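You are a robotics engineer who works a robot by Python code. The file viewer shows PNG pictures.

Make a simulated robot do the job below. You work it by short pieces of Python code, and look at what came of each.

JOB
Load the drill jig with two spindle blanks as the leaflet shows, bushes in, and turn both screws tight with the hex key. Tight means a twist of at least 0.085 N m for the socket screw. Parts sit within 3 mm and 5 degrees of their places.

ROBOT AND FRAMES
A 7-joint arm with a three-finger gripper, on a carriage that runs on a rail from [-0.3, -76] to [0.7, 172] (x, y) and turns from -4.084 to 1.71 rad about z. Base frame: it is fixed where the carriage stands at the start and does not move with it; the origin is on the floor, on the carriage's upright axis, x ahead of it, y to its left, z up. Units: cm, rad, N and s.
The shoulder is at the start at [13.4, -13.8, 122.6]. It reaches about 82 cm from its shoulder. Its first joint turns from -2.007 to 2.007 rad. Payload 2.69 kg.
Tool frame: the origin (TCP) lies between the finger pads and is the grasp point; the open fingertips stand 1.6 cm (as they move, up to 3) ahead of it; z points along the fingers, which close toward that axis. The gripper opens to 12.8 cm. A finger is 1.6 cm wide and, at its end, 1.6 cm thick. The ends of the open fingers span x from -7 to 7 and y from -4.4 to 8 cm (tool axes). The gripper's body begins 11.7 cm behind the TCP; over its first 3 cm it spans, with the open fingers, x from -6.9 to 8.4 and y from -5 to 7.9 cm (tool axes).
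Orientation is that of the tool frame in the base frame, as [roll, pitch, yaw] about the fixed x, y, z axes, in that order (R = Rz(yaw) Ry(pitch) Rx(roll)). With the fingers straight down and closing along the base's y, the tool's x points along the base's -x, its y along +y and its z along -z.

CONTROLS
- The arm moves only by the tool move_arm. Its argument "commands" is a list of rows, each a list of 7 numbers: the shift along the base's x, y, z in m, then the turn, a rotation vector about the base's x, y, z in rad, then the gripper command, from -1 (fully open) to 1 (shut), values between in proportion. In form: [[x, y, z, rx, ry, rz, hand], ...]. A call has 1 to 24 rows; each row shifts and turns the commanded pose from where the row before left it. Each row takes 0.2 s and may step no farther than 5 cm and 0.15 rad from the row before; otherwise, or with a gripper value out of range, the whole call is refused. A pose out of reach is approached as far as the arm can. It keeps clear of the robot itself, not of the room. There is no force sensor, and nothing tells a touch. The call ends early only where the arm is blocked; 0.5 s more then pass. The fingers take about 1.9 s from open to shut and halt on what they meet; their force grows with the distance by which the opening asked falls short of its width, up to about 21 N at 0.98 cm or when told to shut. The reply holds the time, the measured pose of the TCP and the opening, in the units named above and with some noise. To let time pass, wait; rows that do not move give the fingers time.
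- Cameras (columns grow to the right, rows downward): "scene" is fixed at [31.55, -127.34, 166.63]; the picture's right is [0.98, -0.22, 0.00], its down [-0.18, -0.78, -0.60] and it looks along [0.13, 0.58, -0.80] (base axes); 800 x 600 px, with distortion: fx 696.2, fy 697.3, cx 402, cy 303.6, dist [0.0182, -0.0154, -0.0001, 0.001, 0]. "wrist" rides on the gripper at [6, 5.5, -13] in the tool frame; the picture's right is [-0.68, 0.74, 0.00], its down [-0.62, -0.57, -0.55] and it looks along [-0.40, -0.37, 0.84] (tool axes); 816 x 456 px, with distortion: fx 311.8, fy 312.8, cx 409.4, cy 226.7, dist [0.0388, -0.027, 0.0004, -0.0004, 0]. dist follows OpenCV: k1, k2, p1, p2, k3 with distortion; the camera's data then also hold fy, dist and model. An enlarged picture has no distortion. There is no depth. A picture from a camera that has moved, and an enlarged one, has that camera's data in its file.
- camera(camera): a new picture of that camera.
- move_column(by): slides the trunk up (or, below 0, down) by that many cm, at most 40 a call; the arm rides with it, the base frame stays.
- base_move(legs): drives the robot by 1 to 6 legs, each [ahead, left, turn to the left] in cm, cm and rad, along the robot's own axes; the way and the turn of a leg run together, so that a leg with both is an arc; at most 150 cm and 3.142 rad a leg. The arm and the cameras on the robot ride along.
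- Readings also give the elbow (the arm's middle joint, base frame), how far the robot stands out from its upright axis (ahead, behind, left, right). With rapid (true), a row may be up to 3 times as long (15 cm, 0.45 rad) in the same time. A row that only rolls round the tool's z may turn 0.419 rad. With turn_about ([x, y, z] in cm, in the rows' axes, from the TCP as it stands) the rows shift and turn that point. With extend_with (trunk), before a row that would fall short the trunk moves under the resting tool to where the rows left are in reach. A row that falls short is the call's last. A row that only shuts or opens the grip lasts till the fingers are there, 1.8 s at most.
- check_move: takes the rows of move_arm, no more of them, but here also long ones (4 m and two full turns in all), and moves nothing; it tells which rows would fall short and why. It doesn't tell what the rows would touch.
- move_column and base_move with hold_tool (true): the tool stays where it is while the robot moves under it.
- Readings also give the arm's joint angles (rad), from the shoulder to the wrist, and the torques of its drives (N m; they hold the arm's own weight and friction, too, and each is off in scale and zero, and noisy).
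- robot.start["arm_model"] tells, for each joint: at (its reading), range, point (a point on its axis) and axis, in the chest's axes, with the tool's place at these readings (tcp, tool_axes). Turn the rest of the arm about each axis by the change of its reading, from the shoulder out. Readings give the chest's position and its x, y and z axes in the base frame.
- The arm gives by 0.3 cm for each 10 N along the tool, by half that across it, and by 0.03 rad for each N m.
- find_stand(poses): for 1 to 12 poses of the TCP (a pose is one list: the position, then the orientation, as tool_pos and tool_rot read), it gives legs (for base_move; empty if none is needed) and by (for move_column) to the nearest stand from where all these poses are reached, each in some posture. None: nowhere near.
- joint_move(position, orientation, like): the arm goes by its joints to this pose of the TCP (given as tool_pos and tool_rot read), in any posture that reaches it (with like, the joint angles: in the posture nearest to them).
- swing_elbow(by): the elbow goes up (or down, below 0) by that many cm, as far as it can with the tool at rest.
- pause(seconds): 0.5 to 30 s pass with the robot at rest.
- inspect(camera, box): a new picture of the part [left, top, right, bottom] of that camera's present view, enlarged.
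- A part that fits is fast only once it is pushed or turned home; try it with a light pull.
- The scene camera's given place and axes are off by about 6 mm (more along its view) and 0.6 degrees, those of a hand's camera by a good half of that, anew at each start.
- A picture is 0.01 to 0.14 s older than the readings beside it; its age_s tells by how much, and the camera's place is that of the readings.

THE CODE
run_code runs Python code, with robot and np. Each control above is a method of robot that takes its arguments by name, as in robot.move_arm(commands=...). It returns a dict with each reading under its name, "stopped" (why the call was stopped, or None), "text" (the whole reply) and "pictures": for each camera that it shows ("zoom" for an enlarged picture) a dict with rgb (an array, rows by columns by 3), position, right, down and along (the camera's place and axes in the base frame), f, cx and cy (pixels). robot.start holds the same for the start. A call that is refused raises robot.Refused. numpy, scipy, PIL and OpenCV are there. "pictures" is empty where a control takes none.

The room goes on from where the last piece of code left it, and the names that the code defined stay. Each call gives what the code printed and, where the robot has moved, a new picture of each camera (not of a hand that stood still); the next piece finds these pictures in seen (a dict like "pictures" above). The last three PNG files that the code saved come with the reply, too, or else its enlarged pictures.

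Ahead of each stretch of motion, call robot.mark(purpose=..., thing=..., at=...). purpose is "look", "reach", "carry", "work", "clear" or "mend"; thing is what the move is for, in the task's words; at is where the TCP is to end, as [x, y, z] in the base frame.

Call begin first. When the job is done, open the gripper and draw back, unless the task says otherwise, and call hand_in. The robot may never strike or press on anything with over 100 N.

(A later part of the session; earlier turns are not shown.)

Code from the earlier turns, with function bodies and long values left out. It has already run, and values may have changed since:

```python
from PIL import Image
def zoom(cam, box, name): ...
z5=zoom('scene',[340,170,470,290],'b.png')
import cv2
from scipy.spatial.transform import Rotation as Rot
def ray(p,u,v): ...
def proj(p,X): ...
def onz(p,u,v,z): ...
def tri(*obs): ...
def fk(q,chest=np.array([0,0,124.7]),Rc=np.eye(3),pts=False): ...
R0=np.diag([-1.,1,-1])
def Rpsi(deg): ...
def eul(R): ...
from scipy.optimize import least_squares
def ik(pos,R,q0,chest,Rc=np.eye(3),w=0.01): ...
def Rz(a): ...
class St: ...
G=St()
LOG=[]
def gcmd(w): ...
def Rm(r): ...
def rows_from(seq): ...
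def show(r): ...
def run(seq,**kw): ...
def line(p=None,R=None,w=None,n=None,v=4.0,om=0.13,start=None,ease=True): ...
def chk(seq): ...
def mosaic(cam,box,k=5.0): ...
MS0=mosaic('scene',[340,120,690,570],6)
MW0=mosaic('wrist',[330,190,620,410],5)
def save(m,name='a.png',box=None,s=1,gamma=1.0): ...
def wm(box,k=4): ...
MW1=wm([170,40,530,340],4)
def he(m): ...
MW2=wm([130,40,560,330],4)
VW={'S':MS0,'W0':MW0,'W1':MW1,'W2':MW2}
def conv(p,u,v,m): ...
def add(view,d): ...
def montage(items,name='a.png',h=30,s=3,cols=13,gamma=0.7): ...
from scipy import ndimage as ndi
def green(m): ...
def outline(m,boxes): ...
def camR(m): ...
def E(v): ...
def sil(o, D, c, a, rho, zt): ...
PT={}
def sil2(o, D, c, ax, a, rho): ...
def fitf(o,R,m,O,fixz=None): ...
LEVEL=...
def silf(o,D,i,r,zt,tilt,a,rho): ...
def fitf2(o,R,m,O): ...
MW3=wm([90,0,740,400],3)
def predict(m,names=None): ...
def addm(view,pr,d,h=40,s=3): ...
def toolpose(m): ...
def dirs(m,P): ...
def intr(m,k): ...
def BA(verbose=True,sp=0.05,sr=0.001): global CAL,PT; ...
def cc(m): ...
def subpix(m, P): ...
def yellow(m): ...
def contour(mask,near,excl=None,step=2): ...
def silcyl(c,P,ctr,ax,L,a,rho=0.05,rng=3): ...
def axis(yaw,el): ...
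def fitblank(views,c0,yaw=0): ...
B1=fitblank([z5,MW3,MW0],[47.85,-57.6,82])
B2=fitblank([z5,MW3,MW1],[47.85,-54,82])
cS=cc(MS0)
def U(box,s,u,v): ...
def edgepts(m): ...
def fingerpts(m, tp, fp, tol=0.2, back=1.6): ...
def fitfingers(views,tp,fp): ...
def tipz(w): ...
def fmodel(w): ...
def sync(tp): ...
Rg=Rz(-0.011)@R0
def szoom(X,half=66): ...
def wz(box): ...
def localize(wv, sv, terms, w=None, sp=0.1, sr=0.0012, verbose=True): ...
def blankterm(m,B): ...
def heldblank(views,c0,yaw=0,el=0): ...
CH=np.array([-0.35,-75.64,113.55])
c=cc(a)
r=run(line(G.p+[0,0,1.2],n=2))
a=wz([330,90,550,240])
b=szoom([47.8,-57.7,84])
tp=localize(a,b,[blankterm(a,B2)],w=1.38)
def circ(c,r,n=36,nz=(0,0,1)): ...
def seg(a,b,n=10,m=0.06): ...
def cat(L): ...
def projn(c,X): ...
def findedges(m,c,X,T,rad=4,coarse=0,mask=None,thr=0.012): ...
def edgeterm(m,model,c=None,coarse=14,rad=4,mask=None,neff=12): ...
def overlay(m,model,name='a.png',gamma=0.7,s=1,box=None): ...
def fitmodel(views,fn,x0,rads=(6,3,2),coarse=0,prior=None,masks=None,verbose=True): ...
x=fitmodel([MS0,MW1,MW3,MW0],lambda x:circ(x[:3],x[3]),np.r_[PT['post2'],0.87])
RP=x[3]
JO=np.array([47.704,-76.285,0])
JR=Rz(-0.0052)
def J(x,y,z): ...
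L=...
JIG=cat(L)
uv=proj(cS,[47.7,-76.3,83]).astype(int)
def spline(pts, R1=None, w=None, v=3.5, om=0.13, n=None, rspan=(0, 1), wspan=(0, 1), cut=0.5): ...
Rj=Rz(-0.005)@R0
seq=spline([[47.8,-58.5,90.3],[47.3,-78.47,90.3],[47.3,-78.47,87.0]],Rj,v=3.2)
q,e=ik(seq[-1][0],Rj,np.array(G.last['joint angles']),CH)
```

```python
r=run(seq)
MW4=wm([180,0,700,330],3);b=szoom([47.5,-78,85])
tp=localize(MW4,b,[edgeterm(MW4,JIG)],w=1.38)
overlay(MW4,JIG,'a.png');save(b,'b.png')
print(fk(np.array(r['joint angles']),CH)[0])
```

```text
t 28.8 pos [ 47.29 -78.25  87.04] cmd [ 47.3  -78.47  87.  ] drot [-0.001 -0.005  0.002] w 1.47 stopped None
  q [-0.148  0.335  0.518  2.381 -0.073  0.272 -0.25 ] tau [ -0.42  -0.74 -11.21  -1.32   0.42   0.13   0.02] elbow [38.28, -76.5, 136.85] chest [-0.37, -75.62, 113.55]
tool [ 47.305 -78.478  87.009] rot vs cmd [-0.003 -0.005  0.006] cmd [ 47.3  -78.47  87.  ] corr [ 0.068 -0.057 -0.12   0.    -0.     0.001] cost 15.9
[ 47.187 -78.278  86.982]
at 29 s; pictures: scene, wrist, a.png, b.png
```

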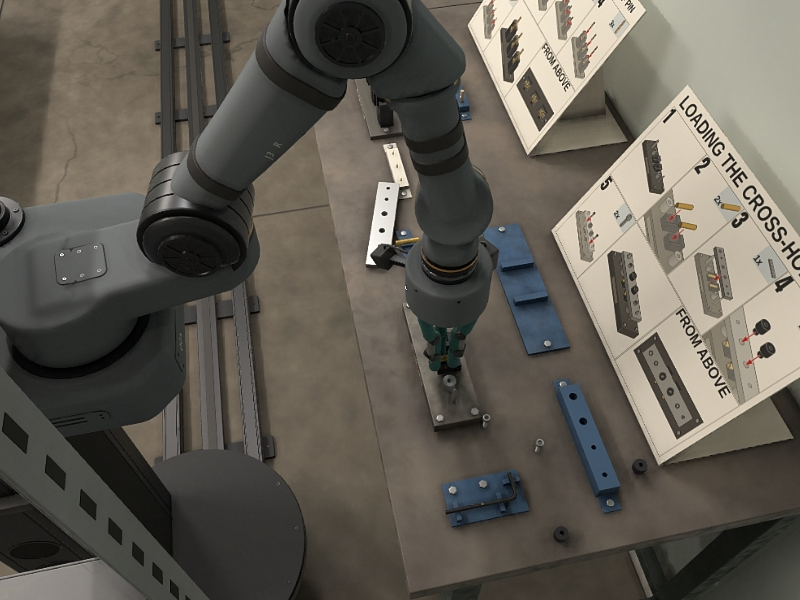

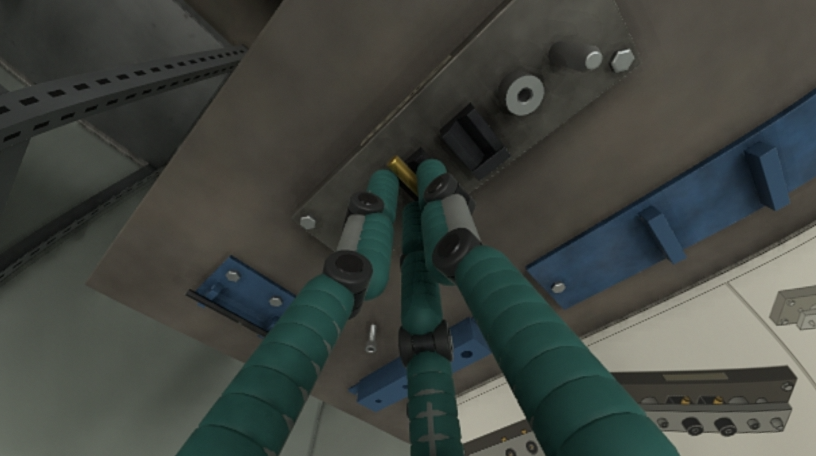

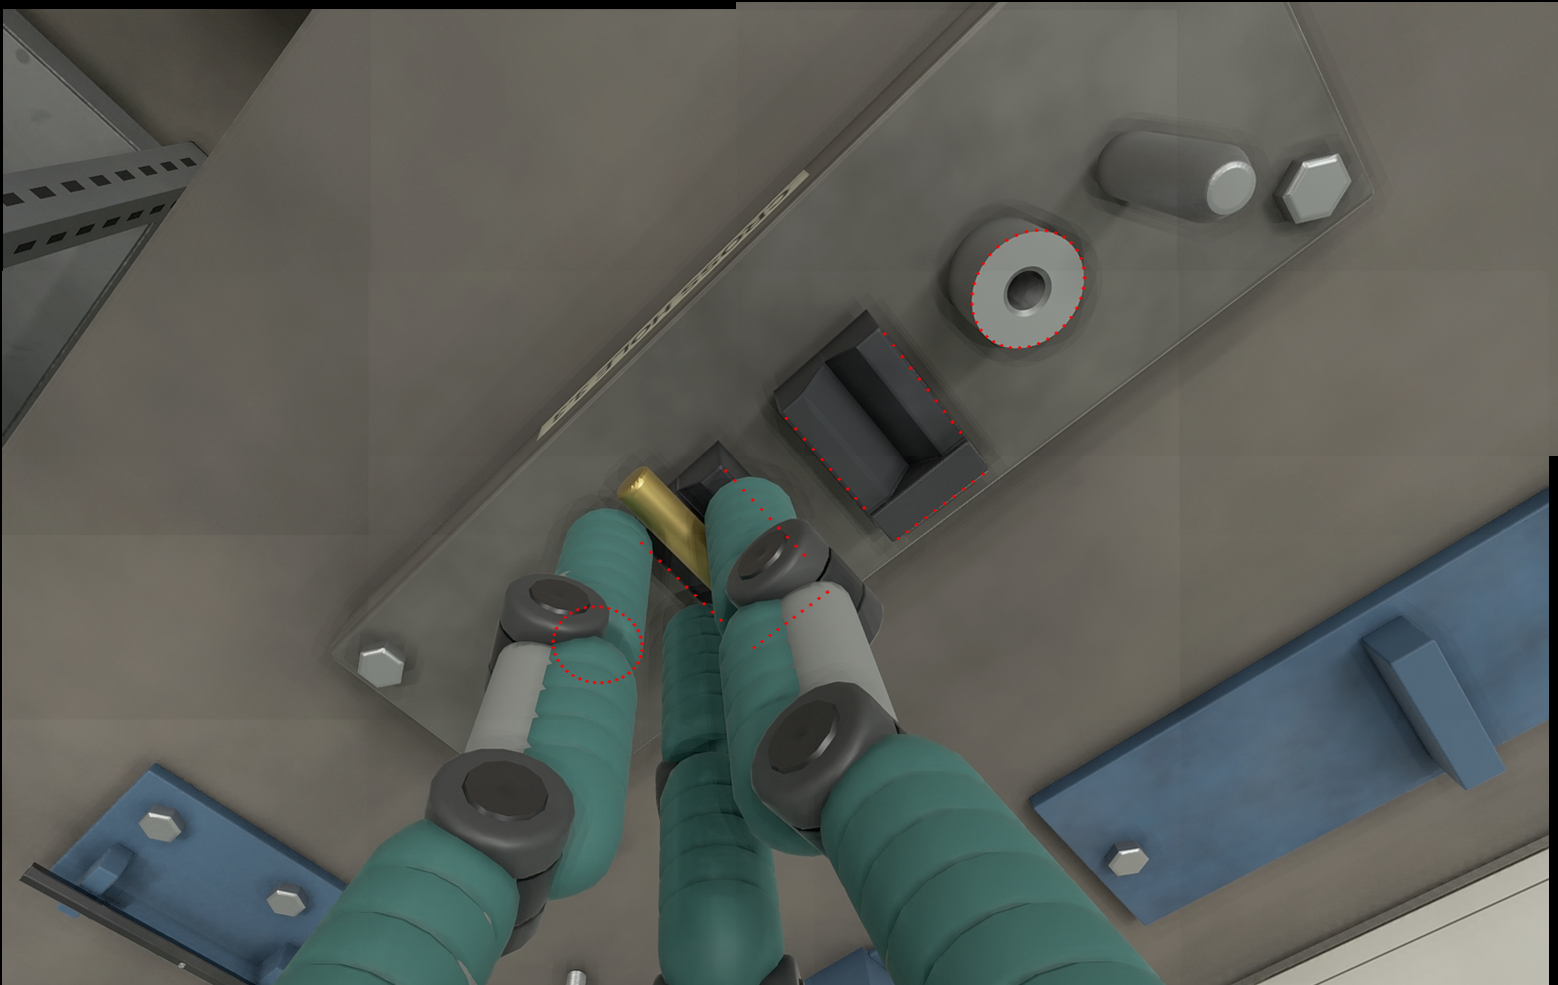

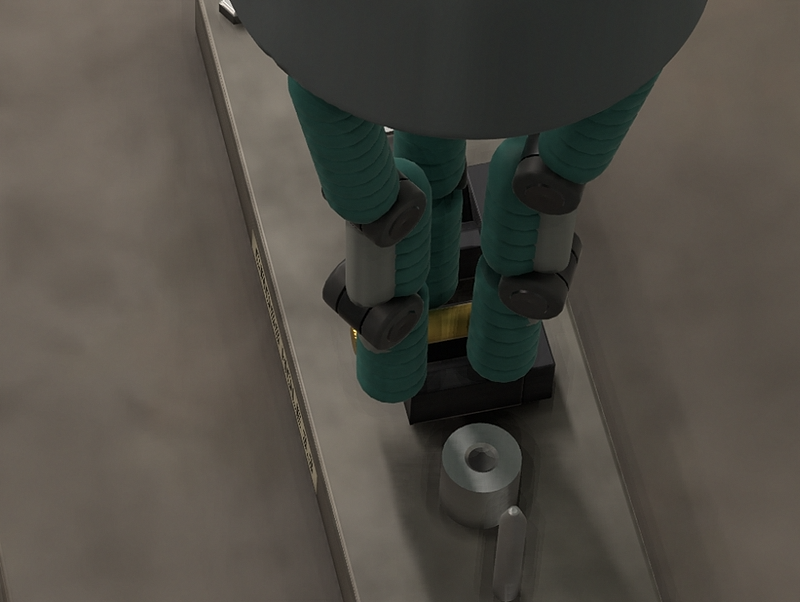

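```python
VW['W4']=MW4;add('W4',dict(boltB=(1316,190),boltC=(381,666),bigpin=(1231,187),post1=(1027,290),kb1=(159,825),kb2=(285,902),pb2=(1128,860)))
hb=np.array([-0.02,0.385,2.69]);print(tp[0]+tp[1]@hb)
sync(tp);Rj=E([0,-0.002,-0.003])@R0
tgt=np.array([47.29,-78.09,83.50])-Rj@hb;print(tgt)
run(line(tgt,R=Rj,n=3)+[(tgt,Rj,0.9)])
a=wz([330,60,580,230]);b=szoom([47.5,-78,85]);tp=localize(a,b,[edgeterm(a,JIG)],w=1.38);print(tp[0]+tp[1]@hb)
save(a,'a.png',gamma=0.7);save(b,'b.png',gamma=0.7)
```

```text
[ 47.34  -78.101  84.318]
[ 47.263 -78.475  86.19 ]
t 29.6 pos [ 47.35 -78.36  86.12] cmd [ 47.263 -78.475  86.19 ] drot [-0.002 -0.004 -0.008] w 1.47 stopped None
  q [-0.15   0.342  0.55   2.381 -0.066  0.239 -0.234] tau [ -0.82  -1.01 -10.98  -0.99   0.37   0.23   0.04] elbow [38.89, -76.93, 136.04] chest [-0.35, -75.63, 113.55]
tool [ 47.227 -78.53   86.218] rot vs cmd [-0.003 -0.004 -0.008] cmd [ 47.263 -78.475  86.19 ] corr [-0.008 -0.065 -0.135  0.    -0.     0.001] cost 15.3
[ 47.266 -78.154  83.527]
at 30 s; pictures: scene, wrist, a.png, b.png
```

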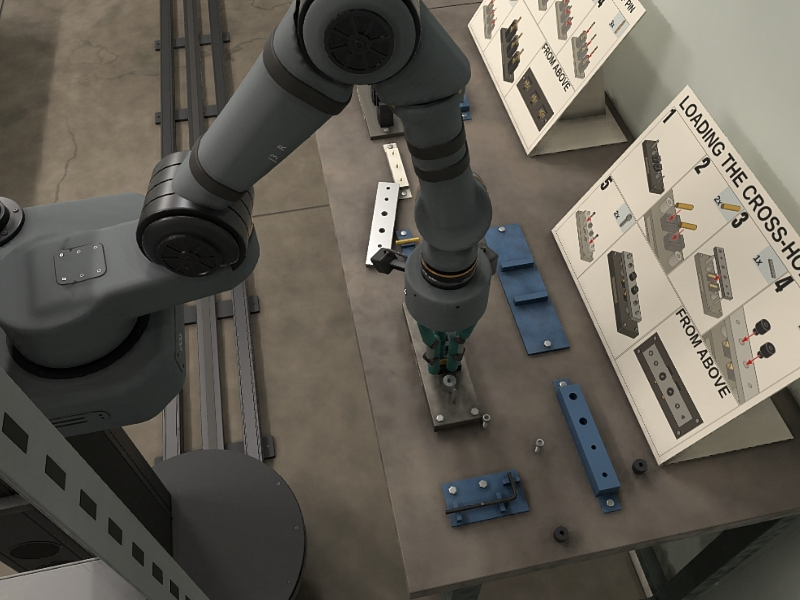

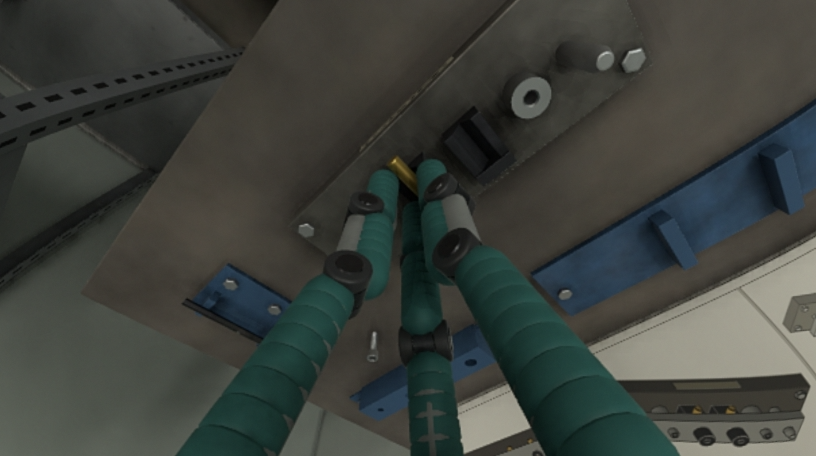

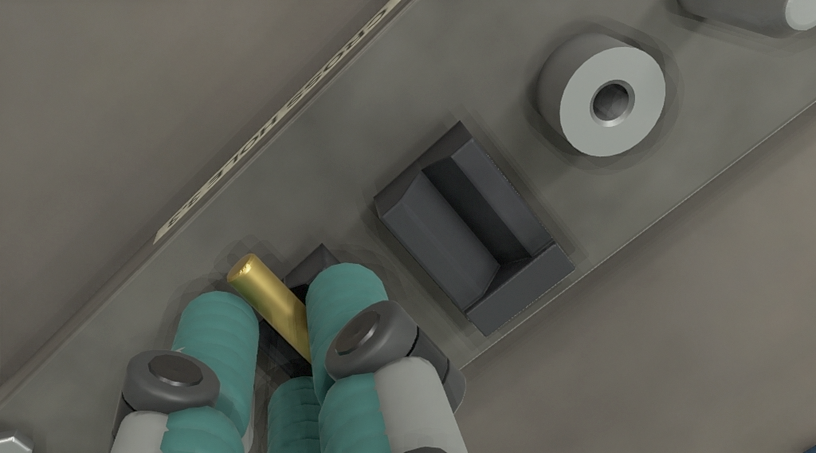

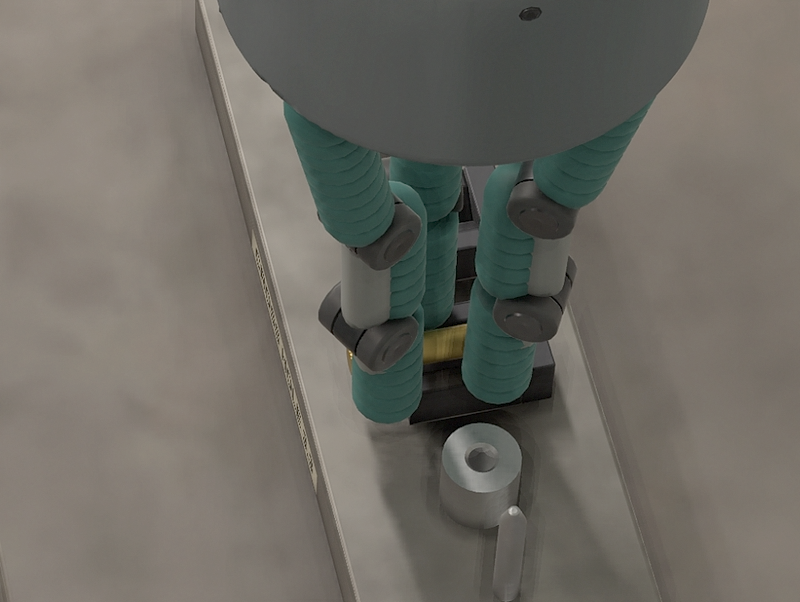

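```python
robot.mark(purpose='clear',thing='spindle blank',at=[47.25,-78.3,89.5])
run([(G.p,G.R,1.6),(G.p,G.R,2.2),(G.p,G.R,2.2)])
robot.mark(purpose='reach',thing='spindle blank',at=[47.83,-54.3,84.5])
sync(tp)
r=run(spline([[47.25,-78.4,90.2],[47.83,-54.3,90.2],[47.83,-54.3,85.3]],Rg,v=4.2))
a=wz([300,100,520,250]);b=szoom([47.8,-54,84]);tp=localize(a,b,[blankterm(a,B2)])
j=szoom([47.7,-76.3,83]);
c=cc(j);P=contour(yellow(j),proj(c,[47.3,-78.09,83.15]));s=least_squares(lambda x:silcyl(c,P,np.array([x[0],x[1],83.155]),axis(x[2],0),3.8,0.35),[47.3,-78.09,0],loss='cauchy',f_scale=0.02);print(s.x,np.median(np.abs(s.fun)))
save(a,'a.png',gamma=0.7);save(j,'b.png',gamma=0.7)
```

```text
t 30.4 pos [ 47.36 -78.35  86.15] cmd [ 47.263 -78.475  86.19 ] drot [-0.     0.006 -0.008] w 2.21 stopped None
  q [-0.148  0.337  0.553  2.368 -0.07   0.258 -0.239] tau [ -0.34  -0.76 -10.93  -1.07   0.35   0.12   0.02] elbow [39.0, -76.8, 136.39] chest [-0.37, -75.63, 113.55]
t 32.9 pos [ 47.77 -54.11  85.23] cmd [ 47.83 -54.3   85.3 ] drot [-0.002  0.004  0.   ] w 2.21 stopped None
  q [-0.593  0.18   0.67   2.124 -0.101  0.407  0.319] tau [  0.02  -0.75 -12.77  -1.5    0.39   0.12   0.  ] elbow [37.39, -58.69, 134.05] chest [-0.39, -75.63, 113.55]
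tool [ 47.838 -54.237  85.155] rot vs cmd [-0.001  0.004  0.001] cmd [ 47.83 -54.3   85.3 ] corr [ 0.055 -0.067 -0.051 -0.     0.     0.   ] cost 6.5
[ 47.29  -78.108  -0.043] 0.028139707246703657
at 33 s; pictures: scene, wrist, a.png, b.png
```

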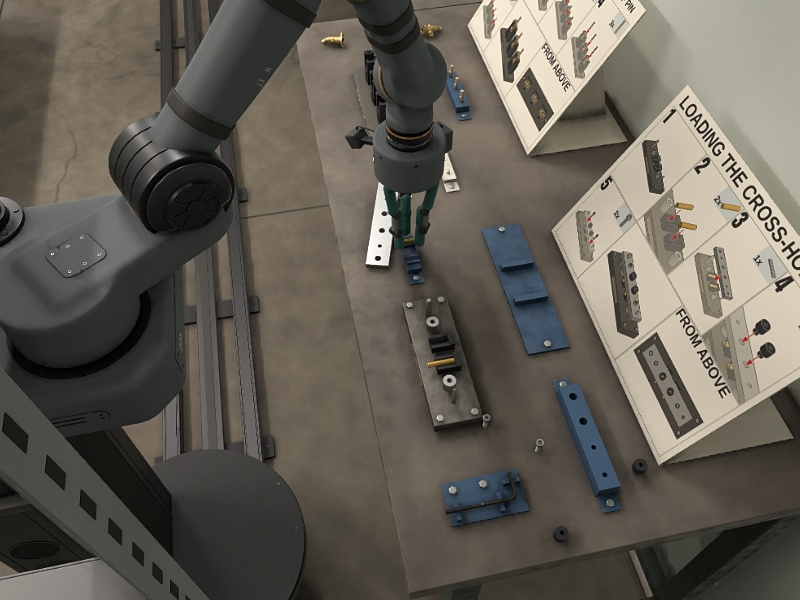

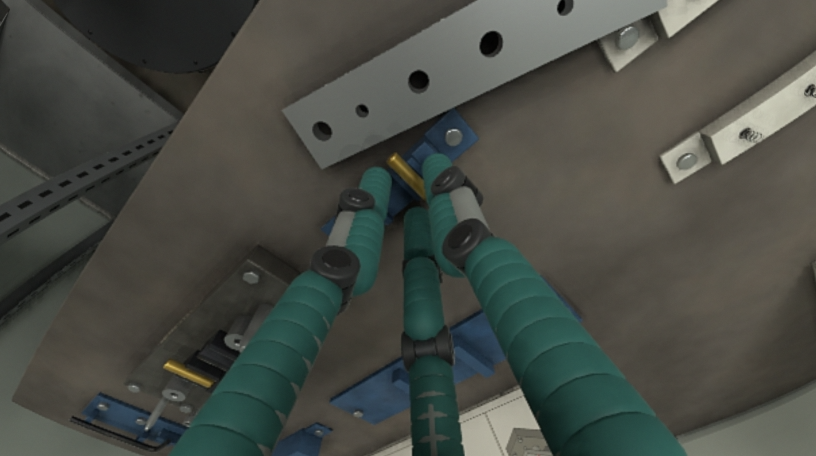

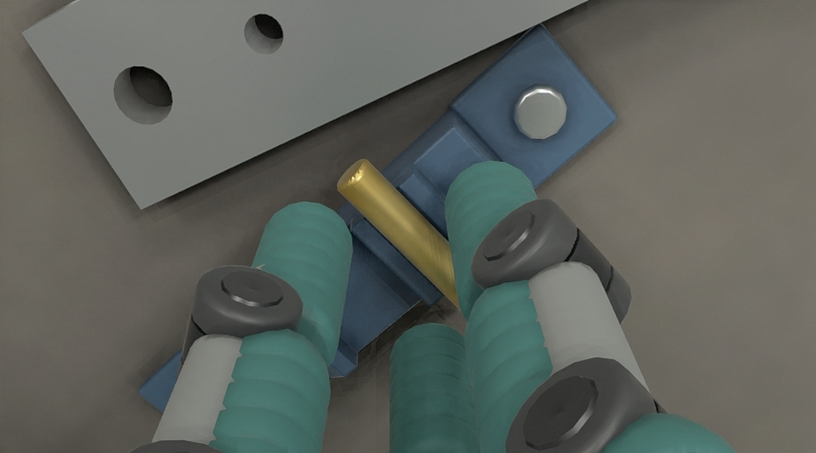

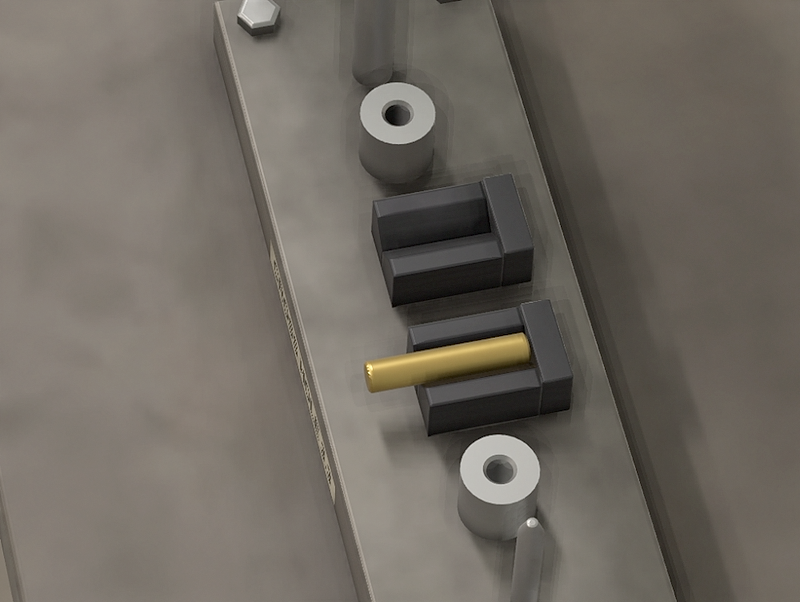

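```python
MW5=wm([250,0,740,260],3)
sync(tp);g=np.array([47.84,-54.30,0])
seq=[(g+[0,0,84.63],Rg,2.2),(g+[0,0,84.60],Rg,2.2),(g+[0,0,84.53],Rg,1.6),(g+[0,0,84.51],Rg,0.9),(g+[0,0,84.51],Rg,0.9)]
r=run(seq)
a=wz([300,100,520,250]);b=szoom([47.8,-54,84]);tp=localize(a,b,[blankterm(a,B2)],w=1.38)
fitfingers([a],tp,fmodel(r['grip_width']));hb2=tp[1].T@(B2[:3]-tp[0]);print(hb2)
save(a,'a.png',gamma=0.7)
```

```text
t 34.6 pos [ 47.79 -54.22  84.62] cmd [ 47.84 -54.3   84.51] drot [0.007 0.001 0.001] w 1.52 stopped None
  q [-0.586  0.18   0.686  2.131 -0.068  0.374  0.3  ] tau [ -0.2   -0.87 -12.64  -1.44   0.35   0.14  -0.02] elbow [37.8, -58.64, 133.52] chest [-0.37, -75.63, 113.55]
tool [ 47.816 -54.308  84.592] rot vs cmd [0.007 0.002 0.001] cmd [ 47.84 -54.3   84.51] corr [ 0.12  -0.089 -0.021 -0.     0.     0.   ] cost 13.0
fingers r,ztip,lean [ 1.485  2.652 -0.02 ] rms 0.006 149
[-0.012  0.374  2.632]
at 35 s; pictures: scene, wrist, a.png
```

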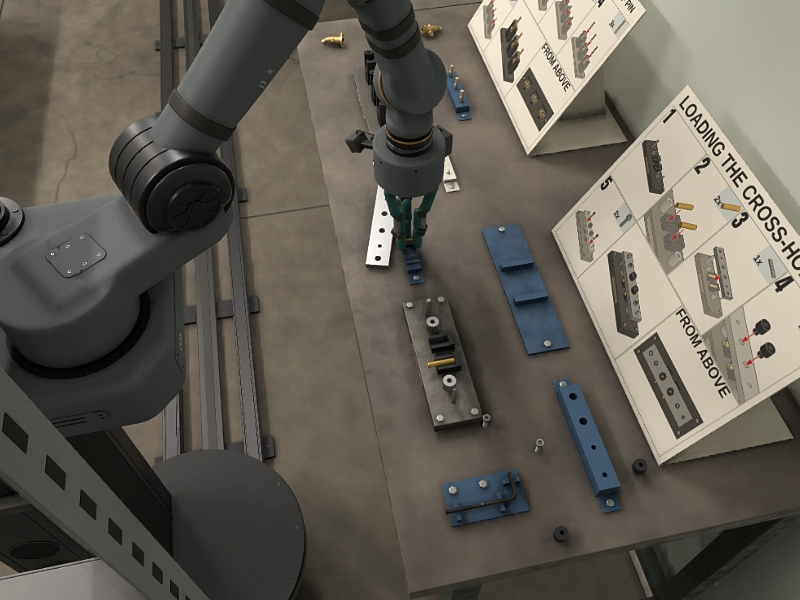

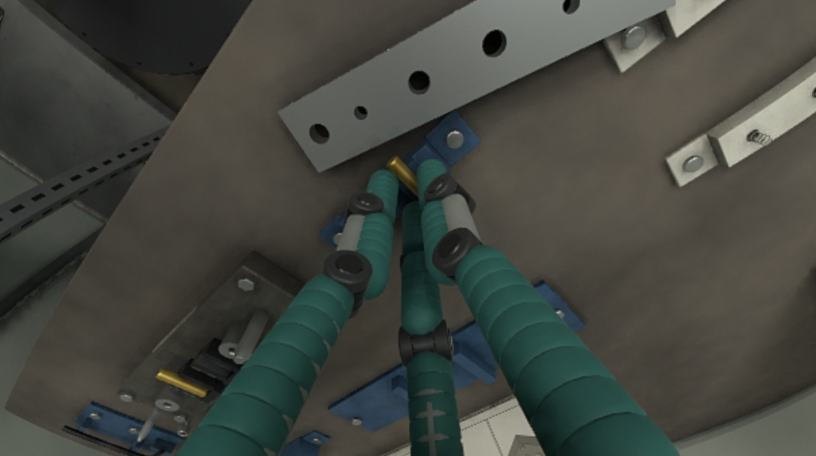

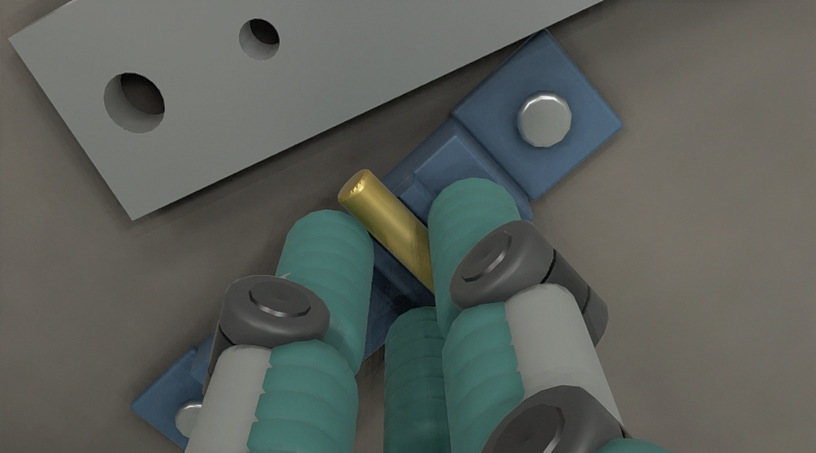

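```python
robot.mark(purpose='carry',thing='spindle blank',at=[47.3,-74.86,86.15])
sync(tp);Rj=Rz(-0.005)@R0
r=run(line(G.p+[0,0,0.8],n=1)+[])  if False else None
seq=spline([[47.82,-54.4,90.3],[47.3,-74.86,90.3],[47.3,-74.86,86.9]],Rj,v=3.2)
r=run(seq)
MW6=wm([180,0,700,330],3);b=szoom([47.5,-75,85])
tp=localize(MW6,b,[edgeterm(MW6,JIG,mask=ndi.binary_dilation(yellow(MW6),iterations=6))],w=1.38);print(tp[0]+tp[1]@hb2)
overlay(MW6,JIG,'a.png');save(b,'b.png')
```

```text
t 37.5 pos [ 47.19 -74.82  87.03] cmd [ 47.3  -74.86  86.9 ] drot [-0.004 -0.001 -0.004] w 1.52 stopped None
  q [-0.204  0.284  0.524  2.384 -0.082  0.271 -0.127] tau [ -0.34  -0.79 -10.73  -1.01   0.38   0.1    0.  ] elbow [38.18, -73.8, 136.79] chest [-0.38, -75.62, 113.55]
tool [ 47.249 -74.835  86.867] rot vs cmd [-0.004 -0.    -0.003] cmd [ 47.3  -74.86  86.9 ] corr [ 0.015 -0.084 -0.17  -0.     0.    -0.   ] cost 20.2
[ 47.265 -74.473  84.233]
at 37 s; pictures: scene, wrist, a.png, b.png
```

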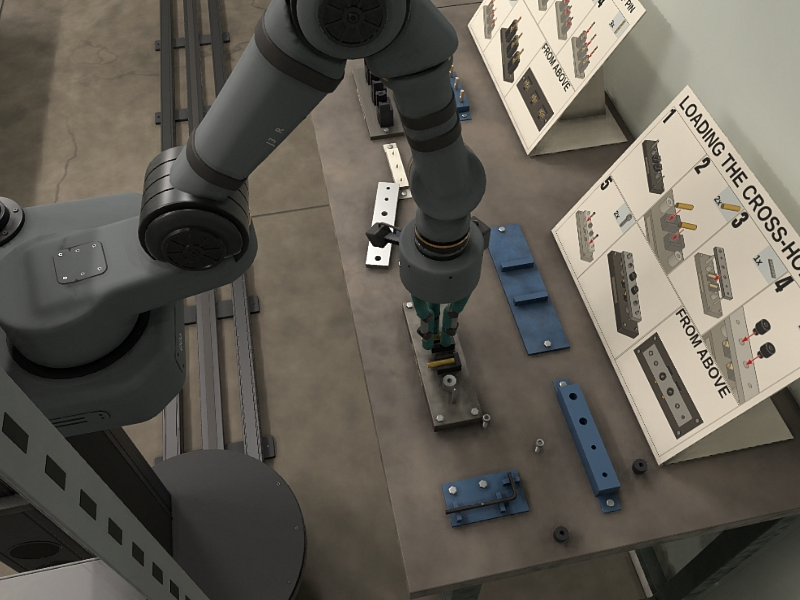

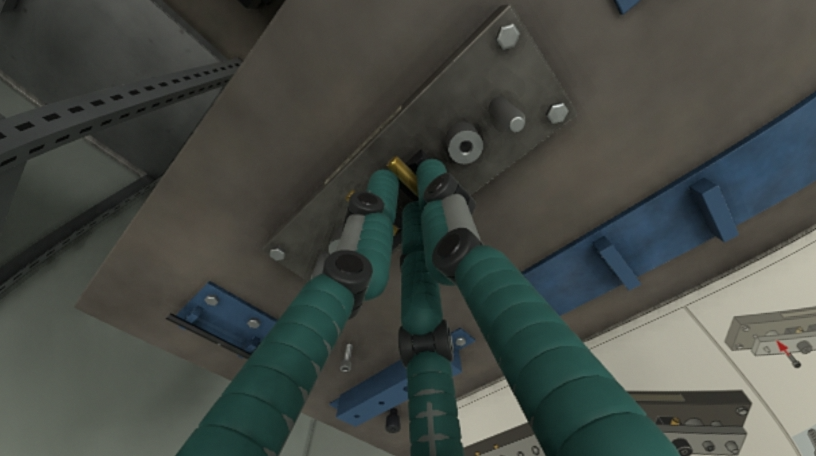

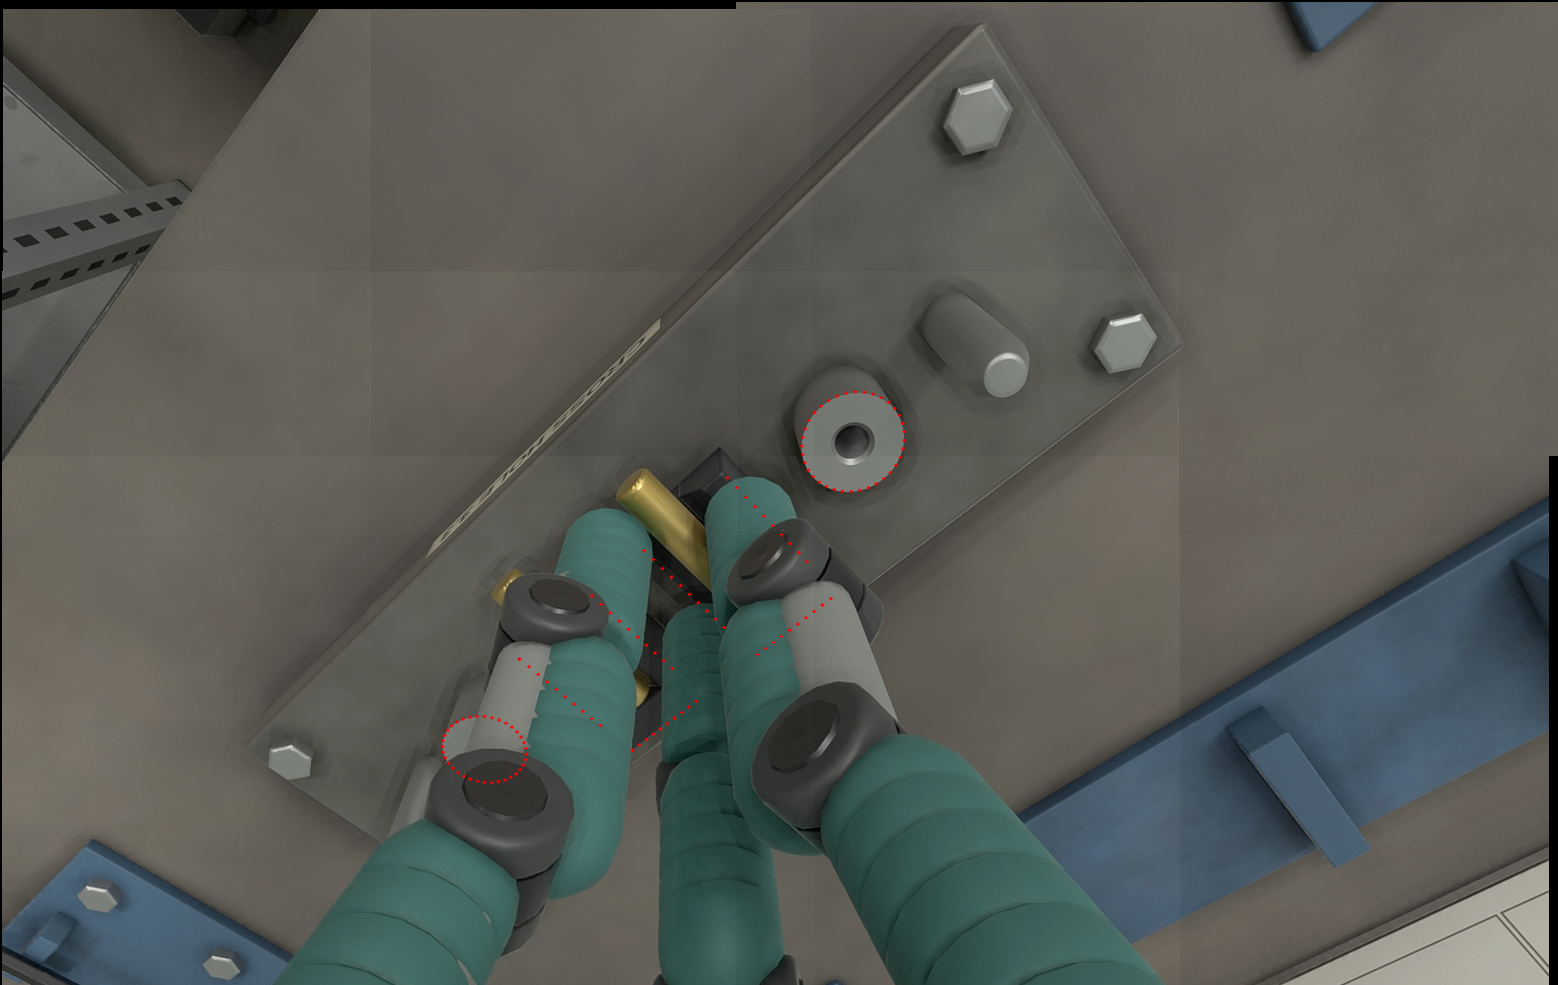

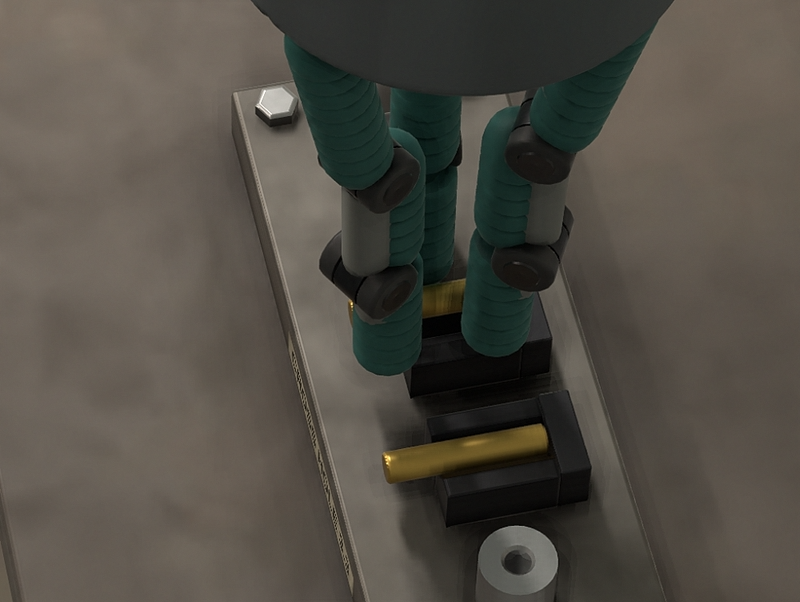

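```python
VW['W6']=MW6;add('W6',dict(boltA=(977,118),boltB=(1125,344),boltC=(290,761),bigpin=(1005,375),post1=(853,443),kb1=(98,898),kb2=(221,966)))
sync(tp);Rj=E([0,-0.001,-0.004])@R0
tgt=np.array([47.32,-74.48,83.56])-Rj@hb2;print(tgt)
run(line(tgt,R=Rj,n=3)+[(tgt,Rj,0.9),(tgt,Rj,0.9),(tgt,Rj,1.6),(tgt,Rj,2.1),(tgt,Rj,2.1)])
a=wz([330,60,580,230]);b=szoom([47.5,-75,85]);tp=localize(a,b,[edgeterm(a,JIG,mask=ndi.binary_dilation(yellow(a),iterations=6))])
VW['W5']=MW5;pr=predict(MW5);montage([(MW5,uv,k) for k,uv in pr.items()],'c.png',h=50,s=2,cols=6)
save(a,'a.png',gamma=0.7);save(b,'b.png',gamma=0.7)
```

```text
[ 47.304 -74.854  86.192]
t 39.3 pos [ 47.25 -74.81  86.25] cmd [ 47.304 -74.854  86.192] drot [ 0.001 -0.001  0.004] w 2.1 stopped None
  q [-0.197  0.281  0.548  2.382 -0.052  0.243 -0.152] tau [ -0.26  -1.29 -10.64  -1.28   0.36   0.23  -0.02] elbow [39.18, -74.28, 136.46] chest [-0.37, -75.63, 113.55]
tool [ 47.349 -74.859  86.183] rot vs cmd [0.001 0.001 0.004] cmd [ 47.304 -74.854  86.192] corr [ 0.026 -0.145 -0.141 -0.    -0.    -0.   ] cost 8.5
at 39 s; pictures: scene, wrist, c.png, a.png, b.png
```

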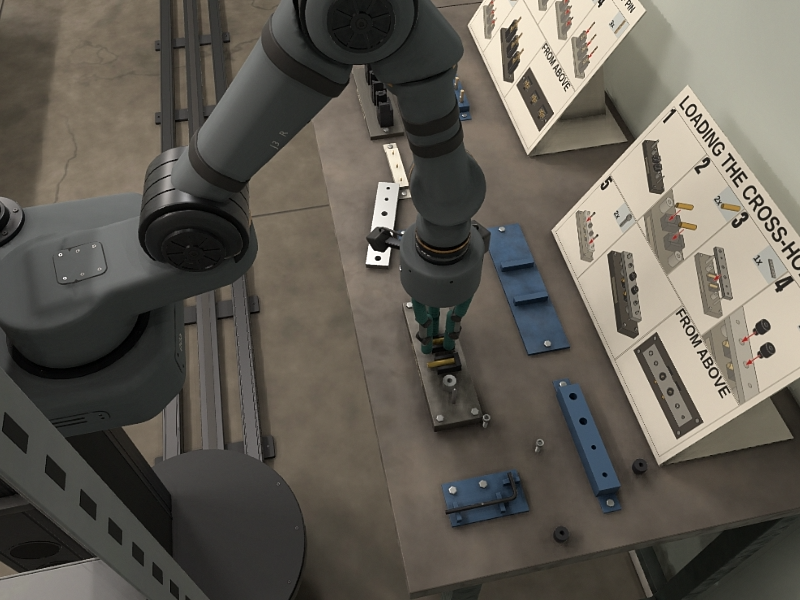

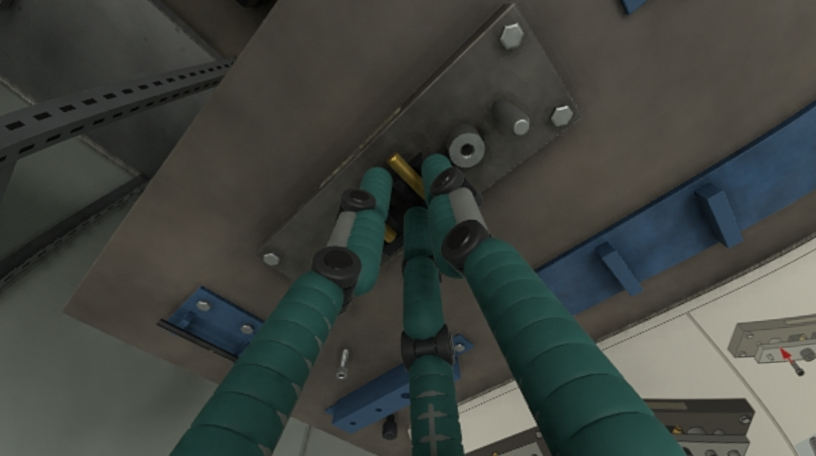

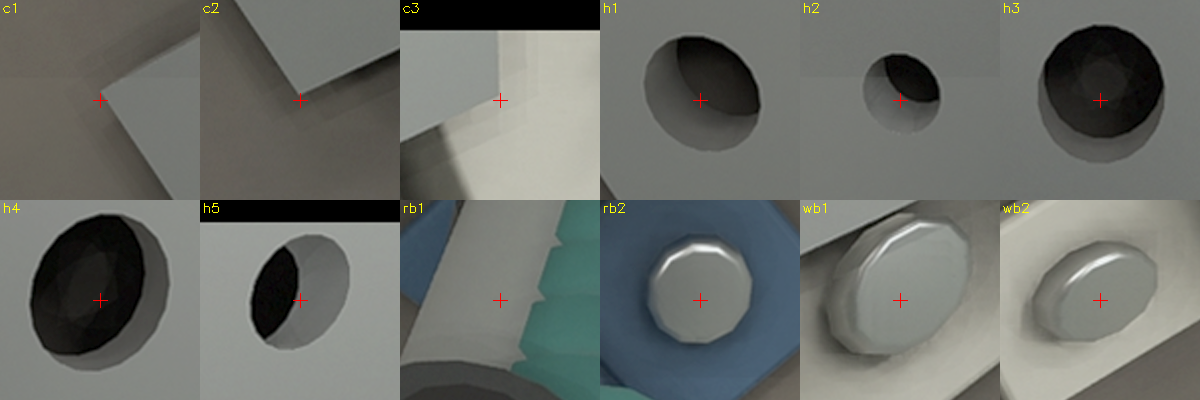

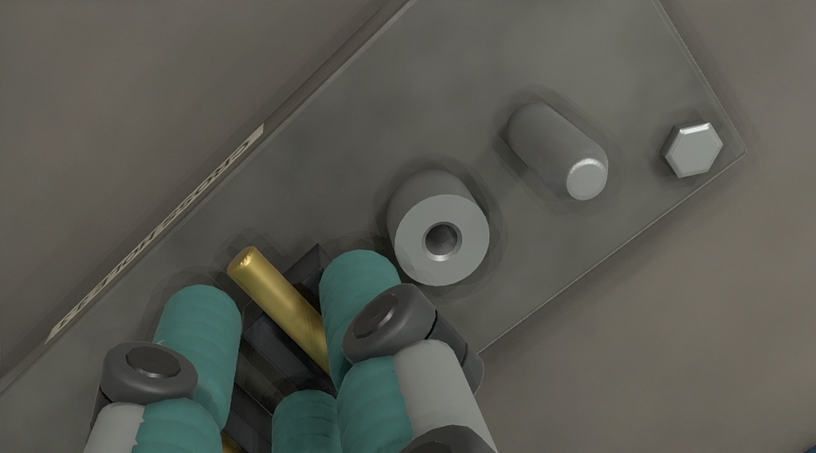

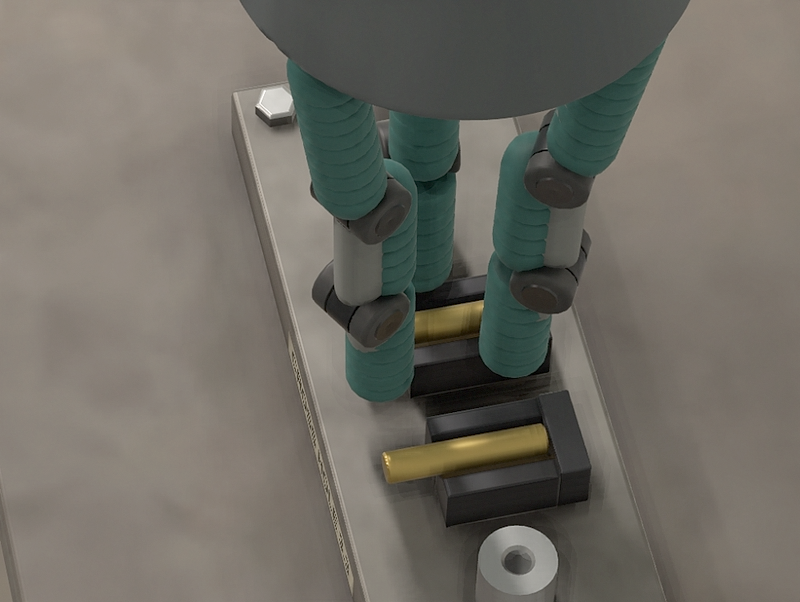

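```python
tpB=tp
addm('W5',pr,dict(c1=(102,92),c2=(300,95),c3=(497,96),h1=(702,94),h2=(902,94),h3=(1101,94),h4=(100,293),h5=(300,293),rb2=(700,293),wb1=(912,284),wb2=(1103,293)),h=50,s=2)
LEVEL.append(['bigpin','smallpin'])
BA(False,sp=0.07);BA(sp=0.07)
for k in PT: print(k,PT[k])
HS=[-7.55,-5.02,-1.8,1.8,5.02,7.55]
def platemodel(p,R,d):
    # frame: origin at the centre of the top face, x from the thick-pin end to the thin-pin end, z up
    hl,hw,s1,s2,s3,r1,r2,r3,r6=d
    Ls=[circ((-s1,0,0),r1),circ((-s2,0,0),r2),circ((-s3,0,0),r3),circ((s3,0,0),r3),circ((s2,0,0),r2),circ((s1,0,0),r6),seg((-hl,-hw,0),(hl,-hw,0),40),seg((-hl,hw,0),(hl,hw,0),40),seg((-hl,-hw,0),(-hl,hw,0),12),seg((hl,-hw,0),(hl,hw,0),12)]
    X,T=cat(Ls);return p+X@R.T,T@R.T
ex=PT['h6']-PT['h1'];ex/=np.linalg.norm(ex);ey=np.cross([0,0,1],ex);ey/=np.linalg.norm(ey);Rp0=np.c_[ex,ey,np.cross(ex,ey)]
x=fitmodel([MS0,MW1,MW2,MW3,MW5],lambda x:platemodel(x[:3],E(x[3:6])@Rp0,x[6:]),np.r_[(PT['h1']+PT['h6'])/2,0,0,0,8.85,1.8,7.55,5.02,1.8,0.52,0.33,0.52,0.33],rads=(4,3,2))
PLp,PLR,PLD=x[:3],E(x[3:6])@Rp0,x[6:];print(PLR,np.degrees(np.arctan2(PLR[1,0],PLR[0,0])))
overlay(MW2,platemodel(PLp,PLR,PLD),'a.png',box=(600,40,1500,620),s=1.5)
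cS=cc(MS0)
print('bottom corner',onz(cc(z5),203,489,80.1),onz(cc(z5),316,497,80.1),PT['c1'],PT['c2'])
uv=proj(cS,[47.7,-68.76,84]).astype(int);save(MS0,'b.png',box=(uv[0]-70,uv[1]-80,uv[0]+70,uv[1]+80),s=5,gamma=0.6)
uv=proj(cS,[47.7,-83.8,84]).astype(int);save(MS0,'c.png',box=(uv[0]-70,uv[1]-80,uv[0]+70,uv[1]+80),s=5,gamma=0.6)
```

```text
cost 55.1 rms px 0.53 sil 0.32 scene [ 0.194  0.435  0.288 -0.008  0.007  0.009] he [  5.665   5.096 -12.837] [-0.003 -0.001  0.005] finger [0.786 0.262] [ 2.261  2.771 -0.023] K % [ 0.283  0.029  0.157  0.341 -0.069 -0.077 -0.031  0.13 ]
[[ 0.006 -0.009  0.1    0.     0.001 -0.001]
 [-0.002  0.066 -0.067  0.    -0.    -0.001]
 [ 0.024 -0.003 -0.011  0.    -0.    -0.   ]
 [-0.019 -0.013 -0.063  0.    -0.    -0.   ]
 [ 0.019 -0.02   0.045 -0.     0.    -0.   ]]
big []
bigpin [ 47.742 -68.709  85.519]
boltA [ 45.349 -66.607  82.27 ]
boltB [ 50.172 -66.632  82.269]
boltC [ 45.239 -85.842  82.271]
boltD [ 50.061 -85.867  82.272]
bush1 [  55.889 -103.882   82.254]
bush2 [ 68.766 -97.709  82.255]
c1 [ 40.472 -56.464  81.131]
c2 [ 43.895 -57.551  81.115]
c3 [ 49.261 -40.805  82.075]
c4 [ 45.83  -39.716  82.176]
h1 [ 42.558 -55.762  81.23 ]
h2 [ 43.326 -53.386  81.375]
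h3 [ 44.292 -50.337  81.558]
h4 [ 45.397 -46.92   81.776]
h5 [ 46.38  -43.884  81.927]
h6 [ 47.144 -41.499  82.068]
kb1 [ 44.575 -95.377  80.867]
kb2 [ 48.582 -95.403  80.867]
pb1 [ 63.809 -53.773  80.956]
pb2 [ 63.745 -76.817  80.954]
post1 [ 47.73  -71.219  83.603]
post2 [ 47.686 -81.23   83.604]
rb1 [ 47.808 -60.516  80.668]
rb2 [ 47.86  -50.903  80.668]
s1 [ 51.263 -87.259  82.696]
s2 [ 57.06  -92.239  82.696]
smallpin [ 47.678 -83.747  85.519]
wb1 [ 49.907 -41.918  80.654]
wb2 [ 58.357 -41.953  80.649]
fit [ 44.846 -48.636  81.667   0.002   0.002   0.001   8.801   1.803   7.501   4.996   1.801   0.517   0.328   0.512   0.317] med 0.06 [318, 319, 316, 159, 258]
[[ 0.305 -0.952 -0.015]
 [ 0.951  0.305 -0.055]
 [ 0.057  0.002  0.998]] 72.2111673246749
bottom corner [ 40.45  -56.326  80.1  ] [ 43.903 -57.423  80.1  ] [ 40.472 -56.464  81.131] [ 43.895 -57.551  81.115]
at 39 s; pictures: a.png, b.png, c.png
```

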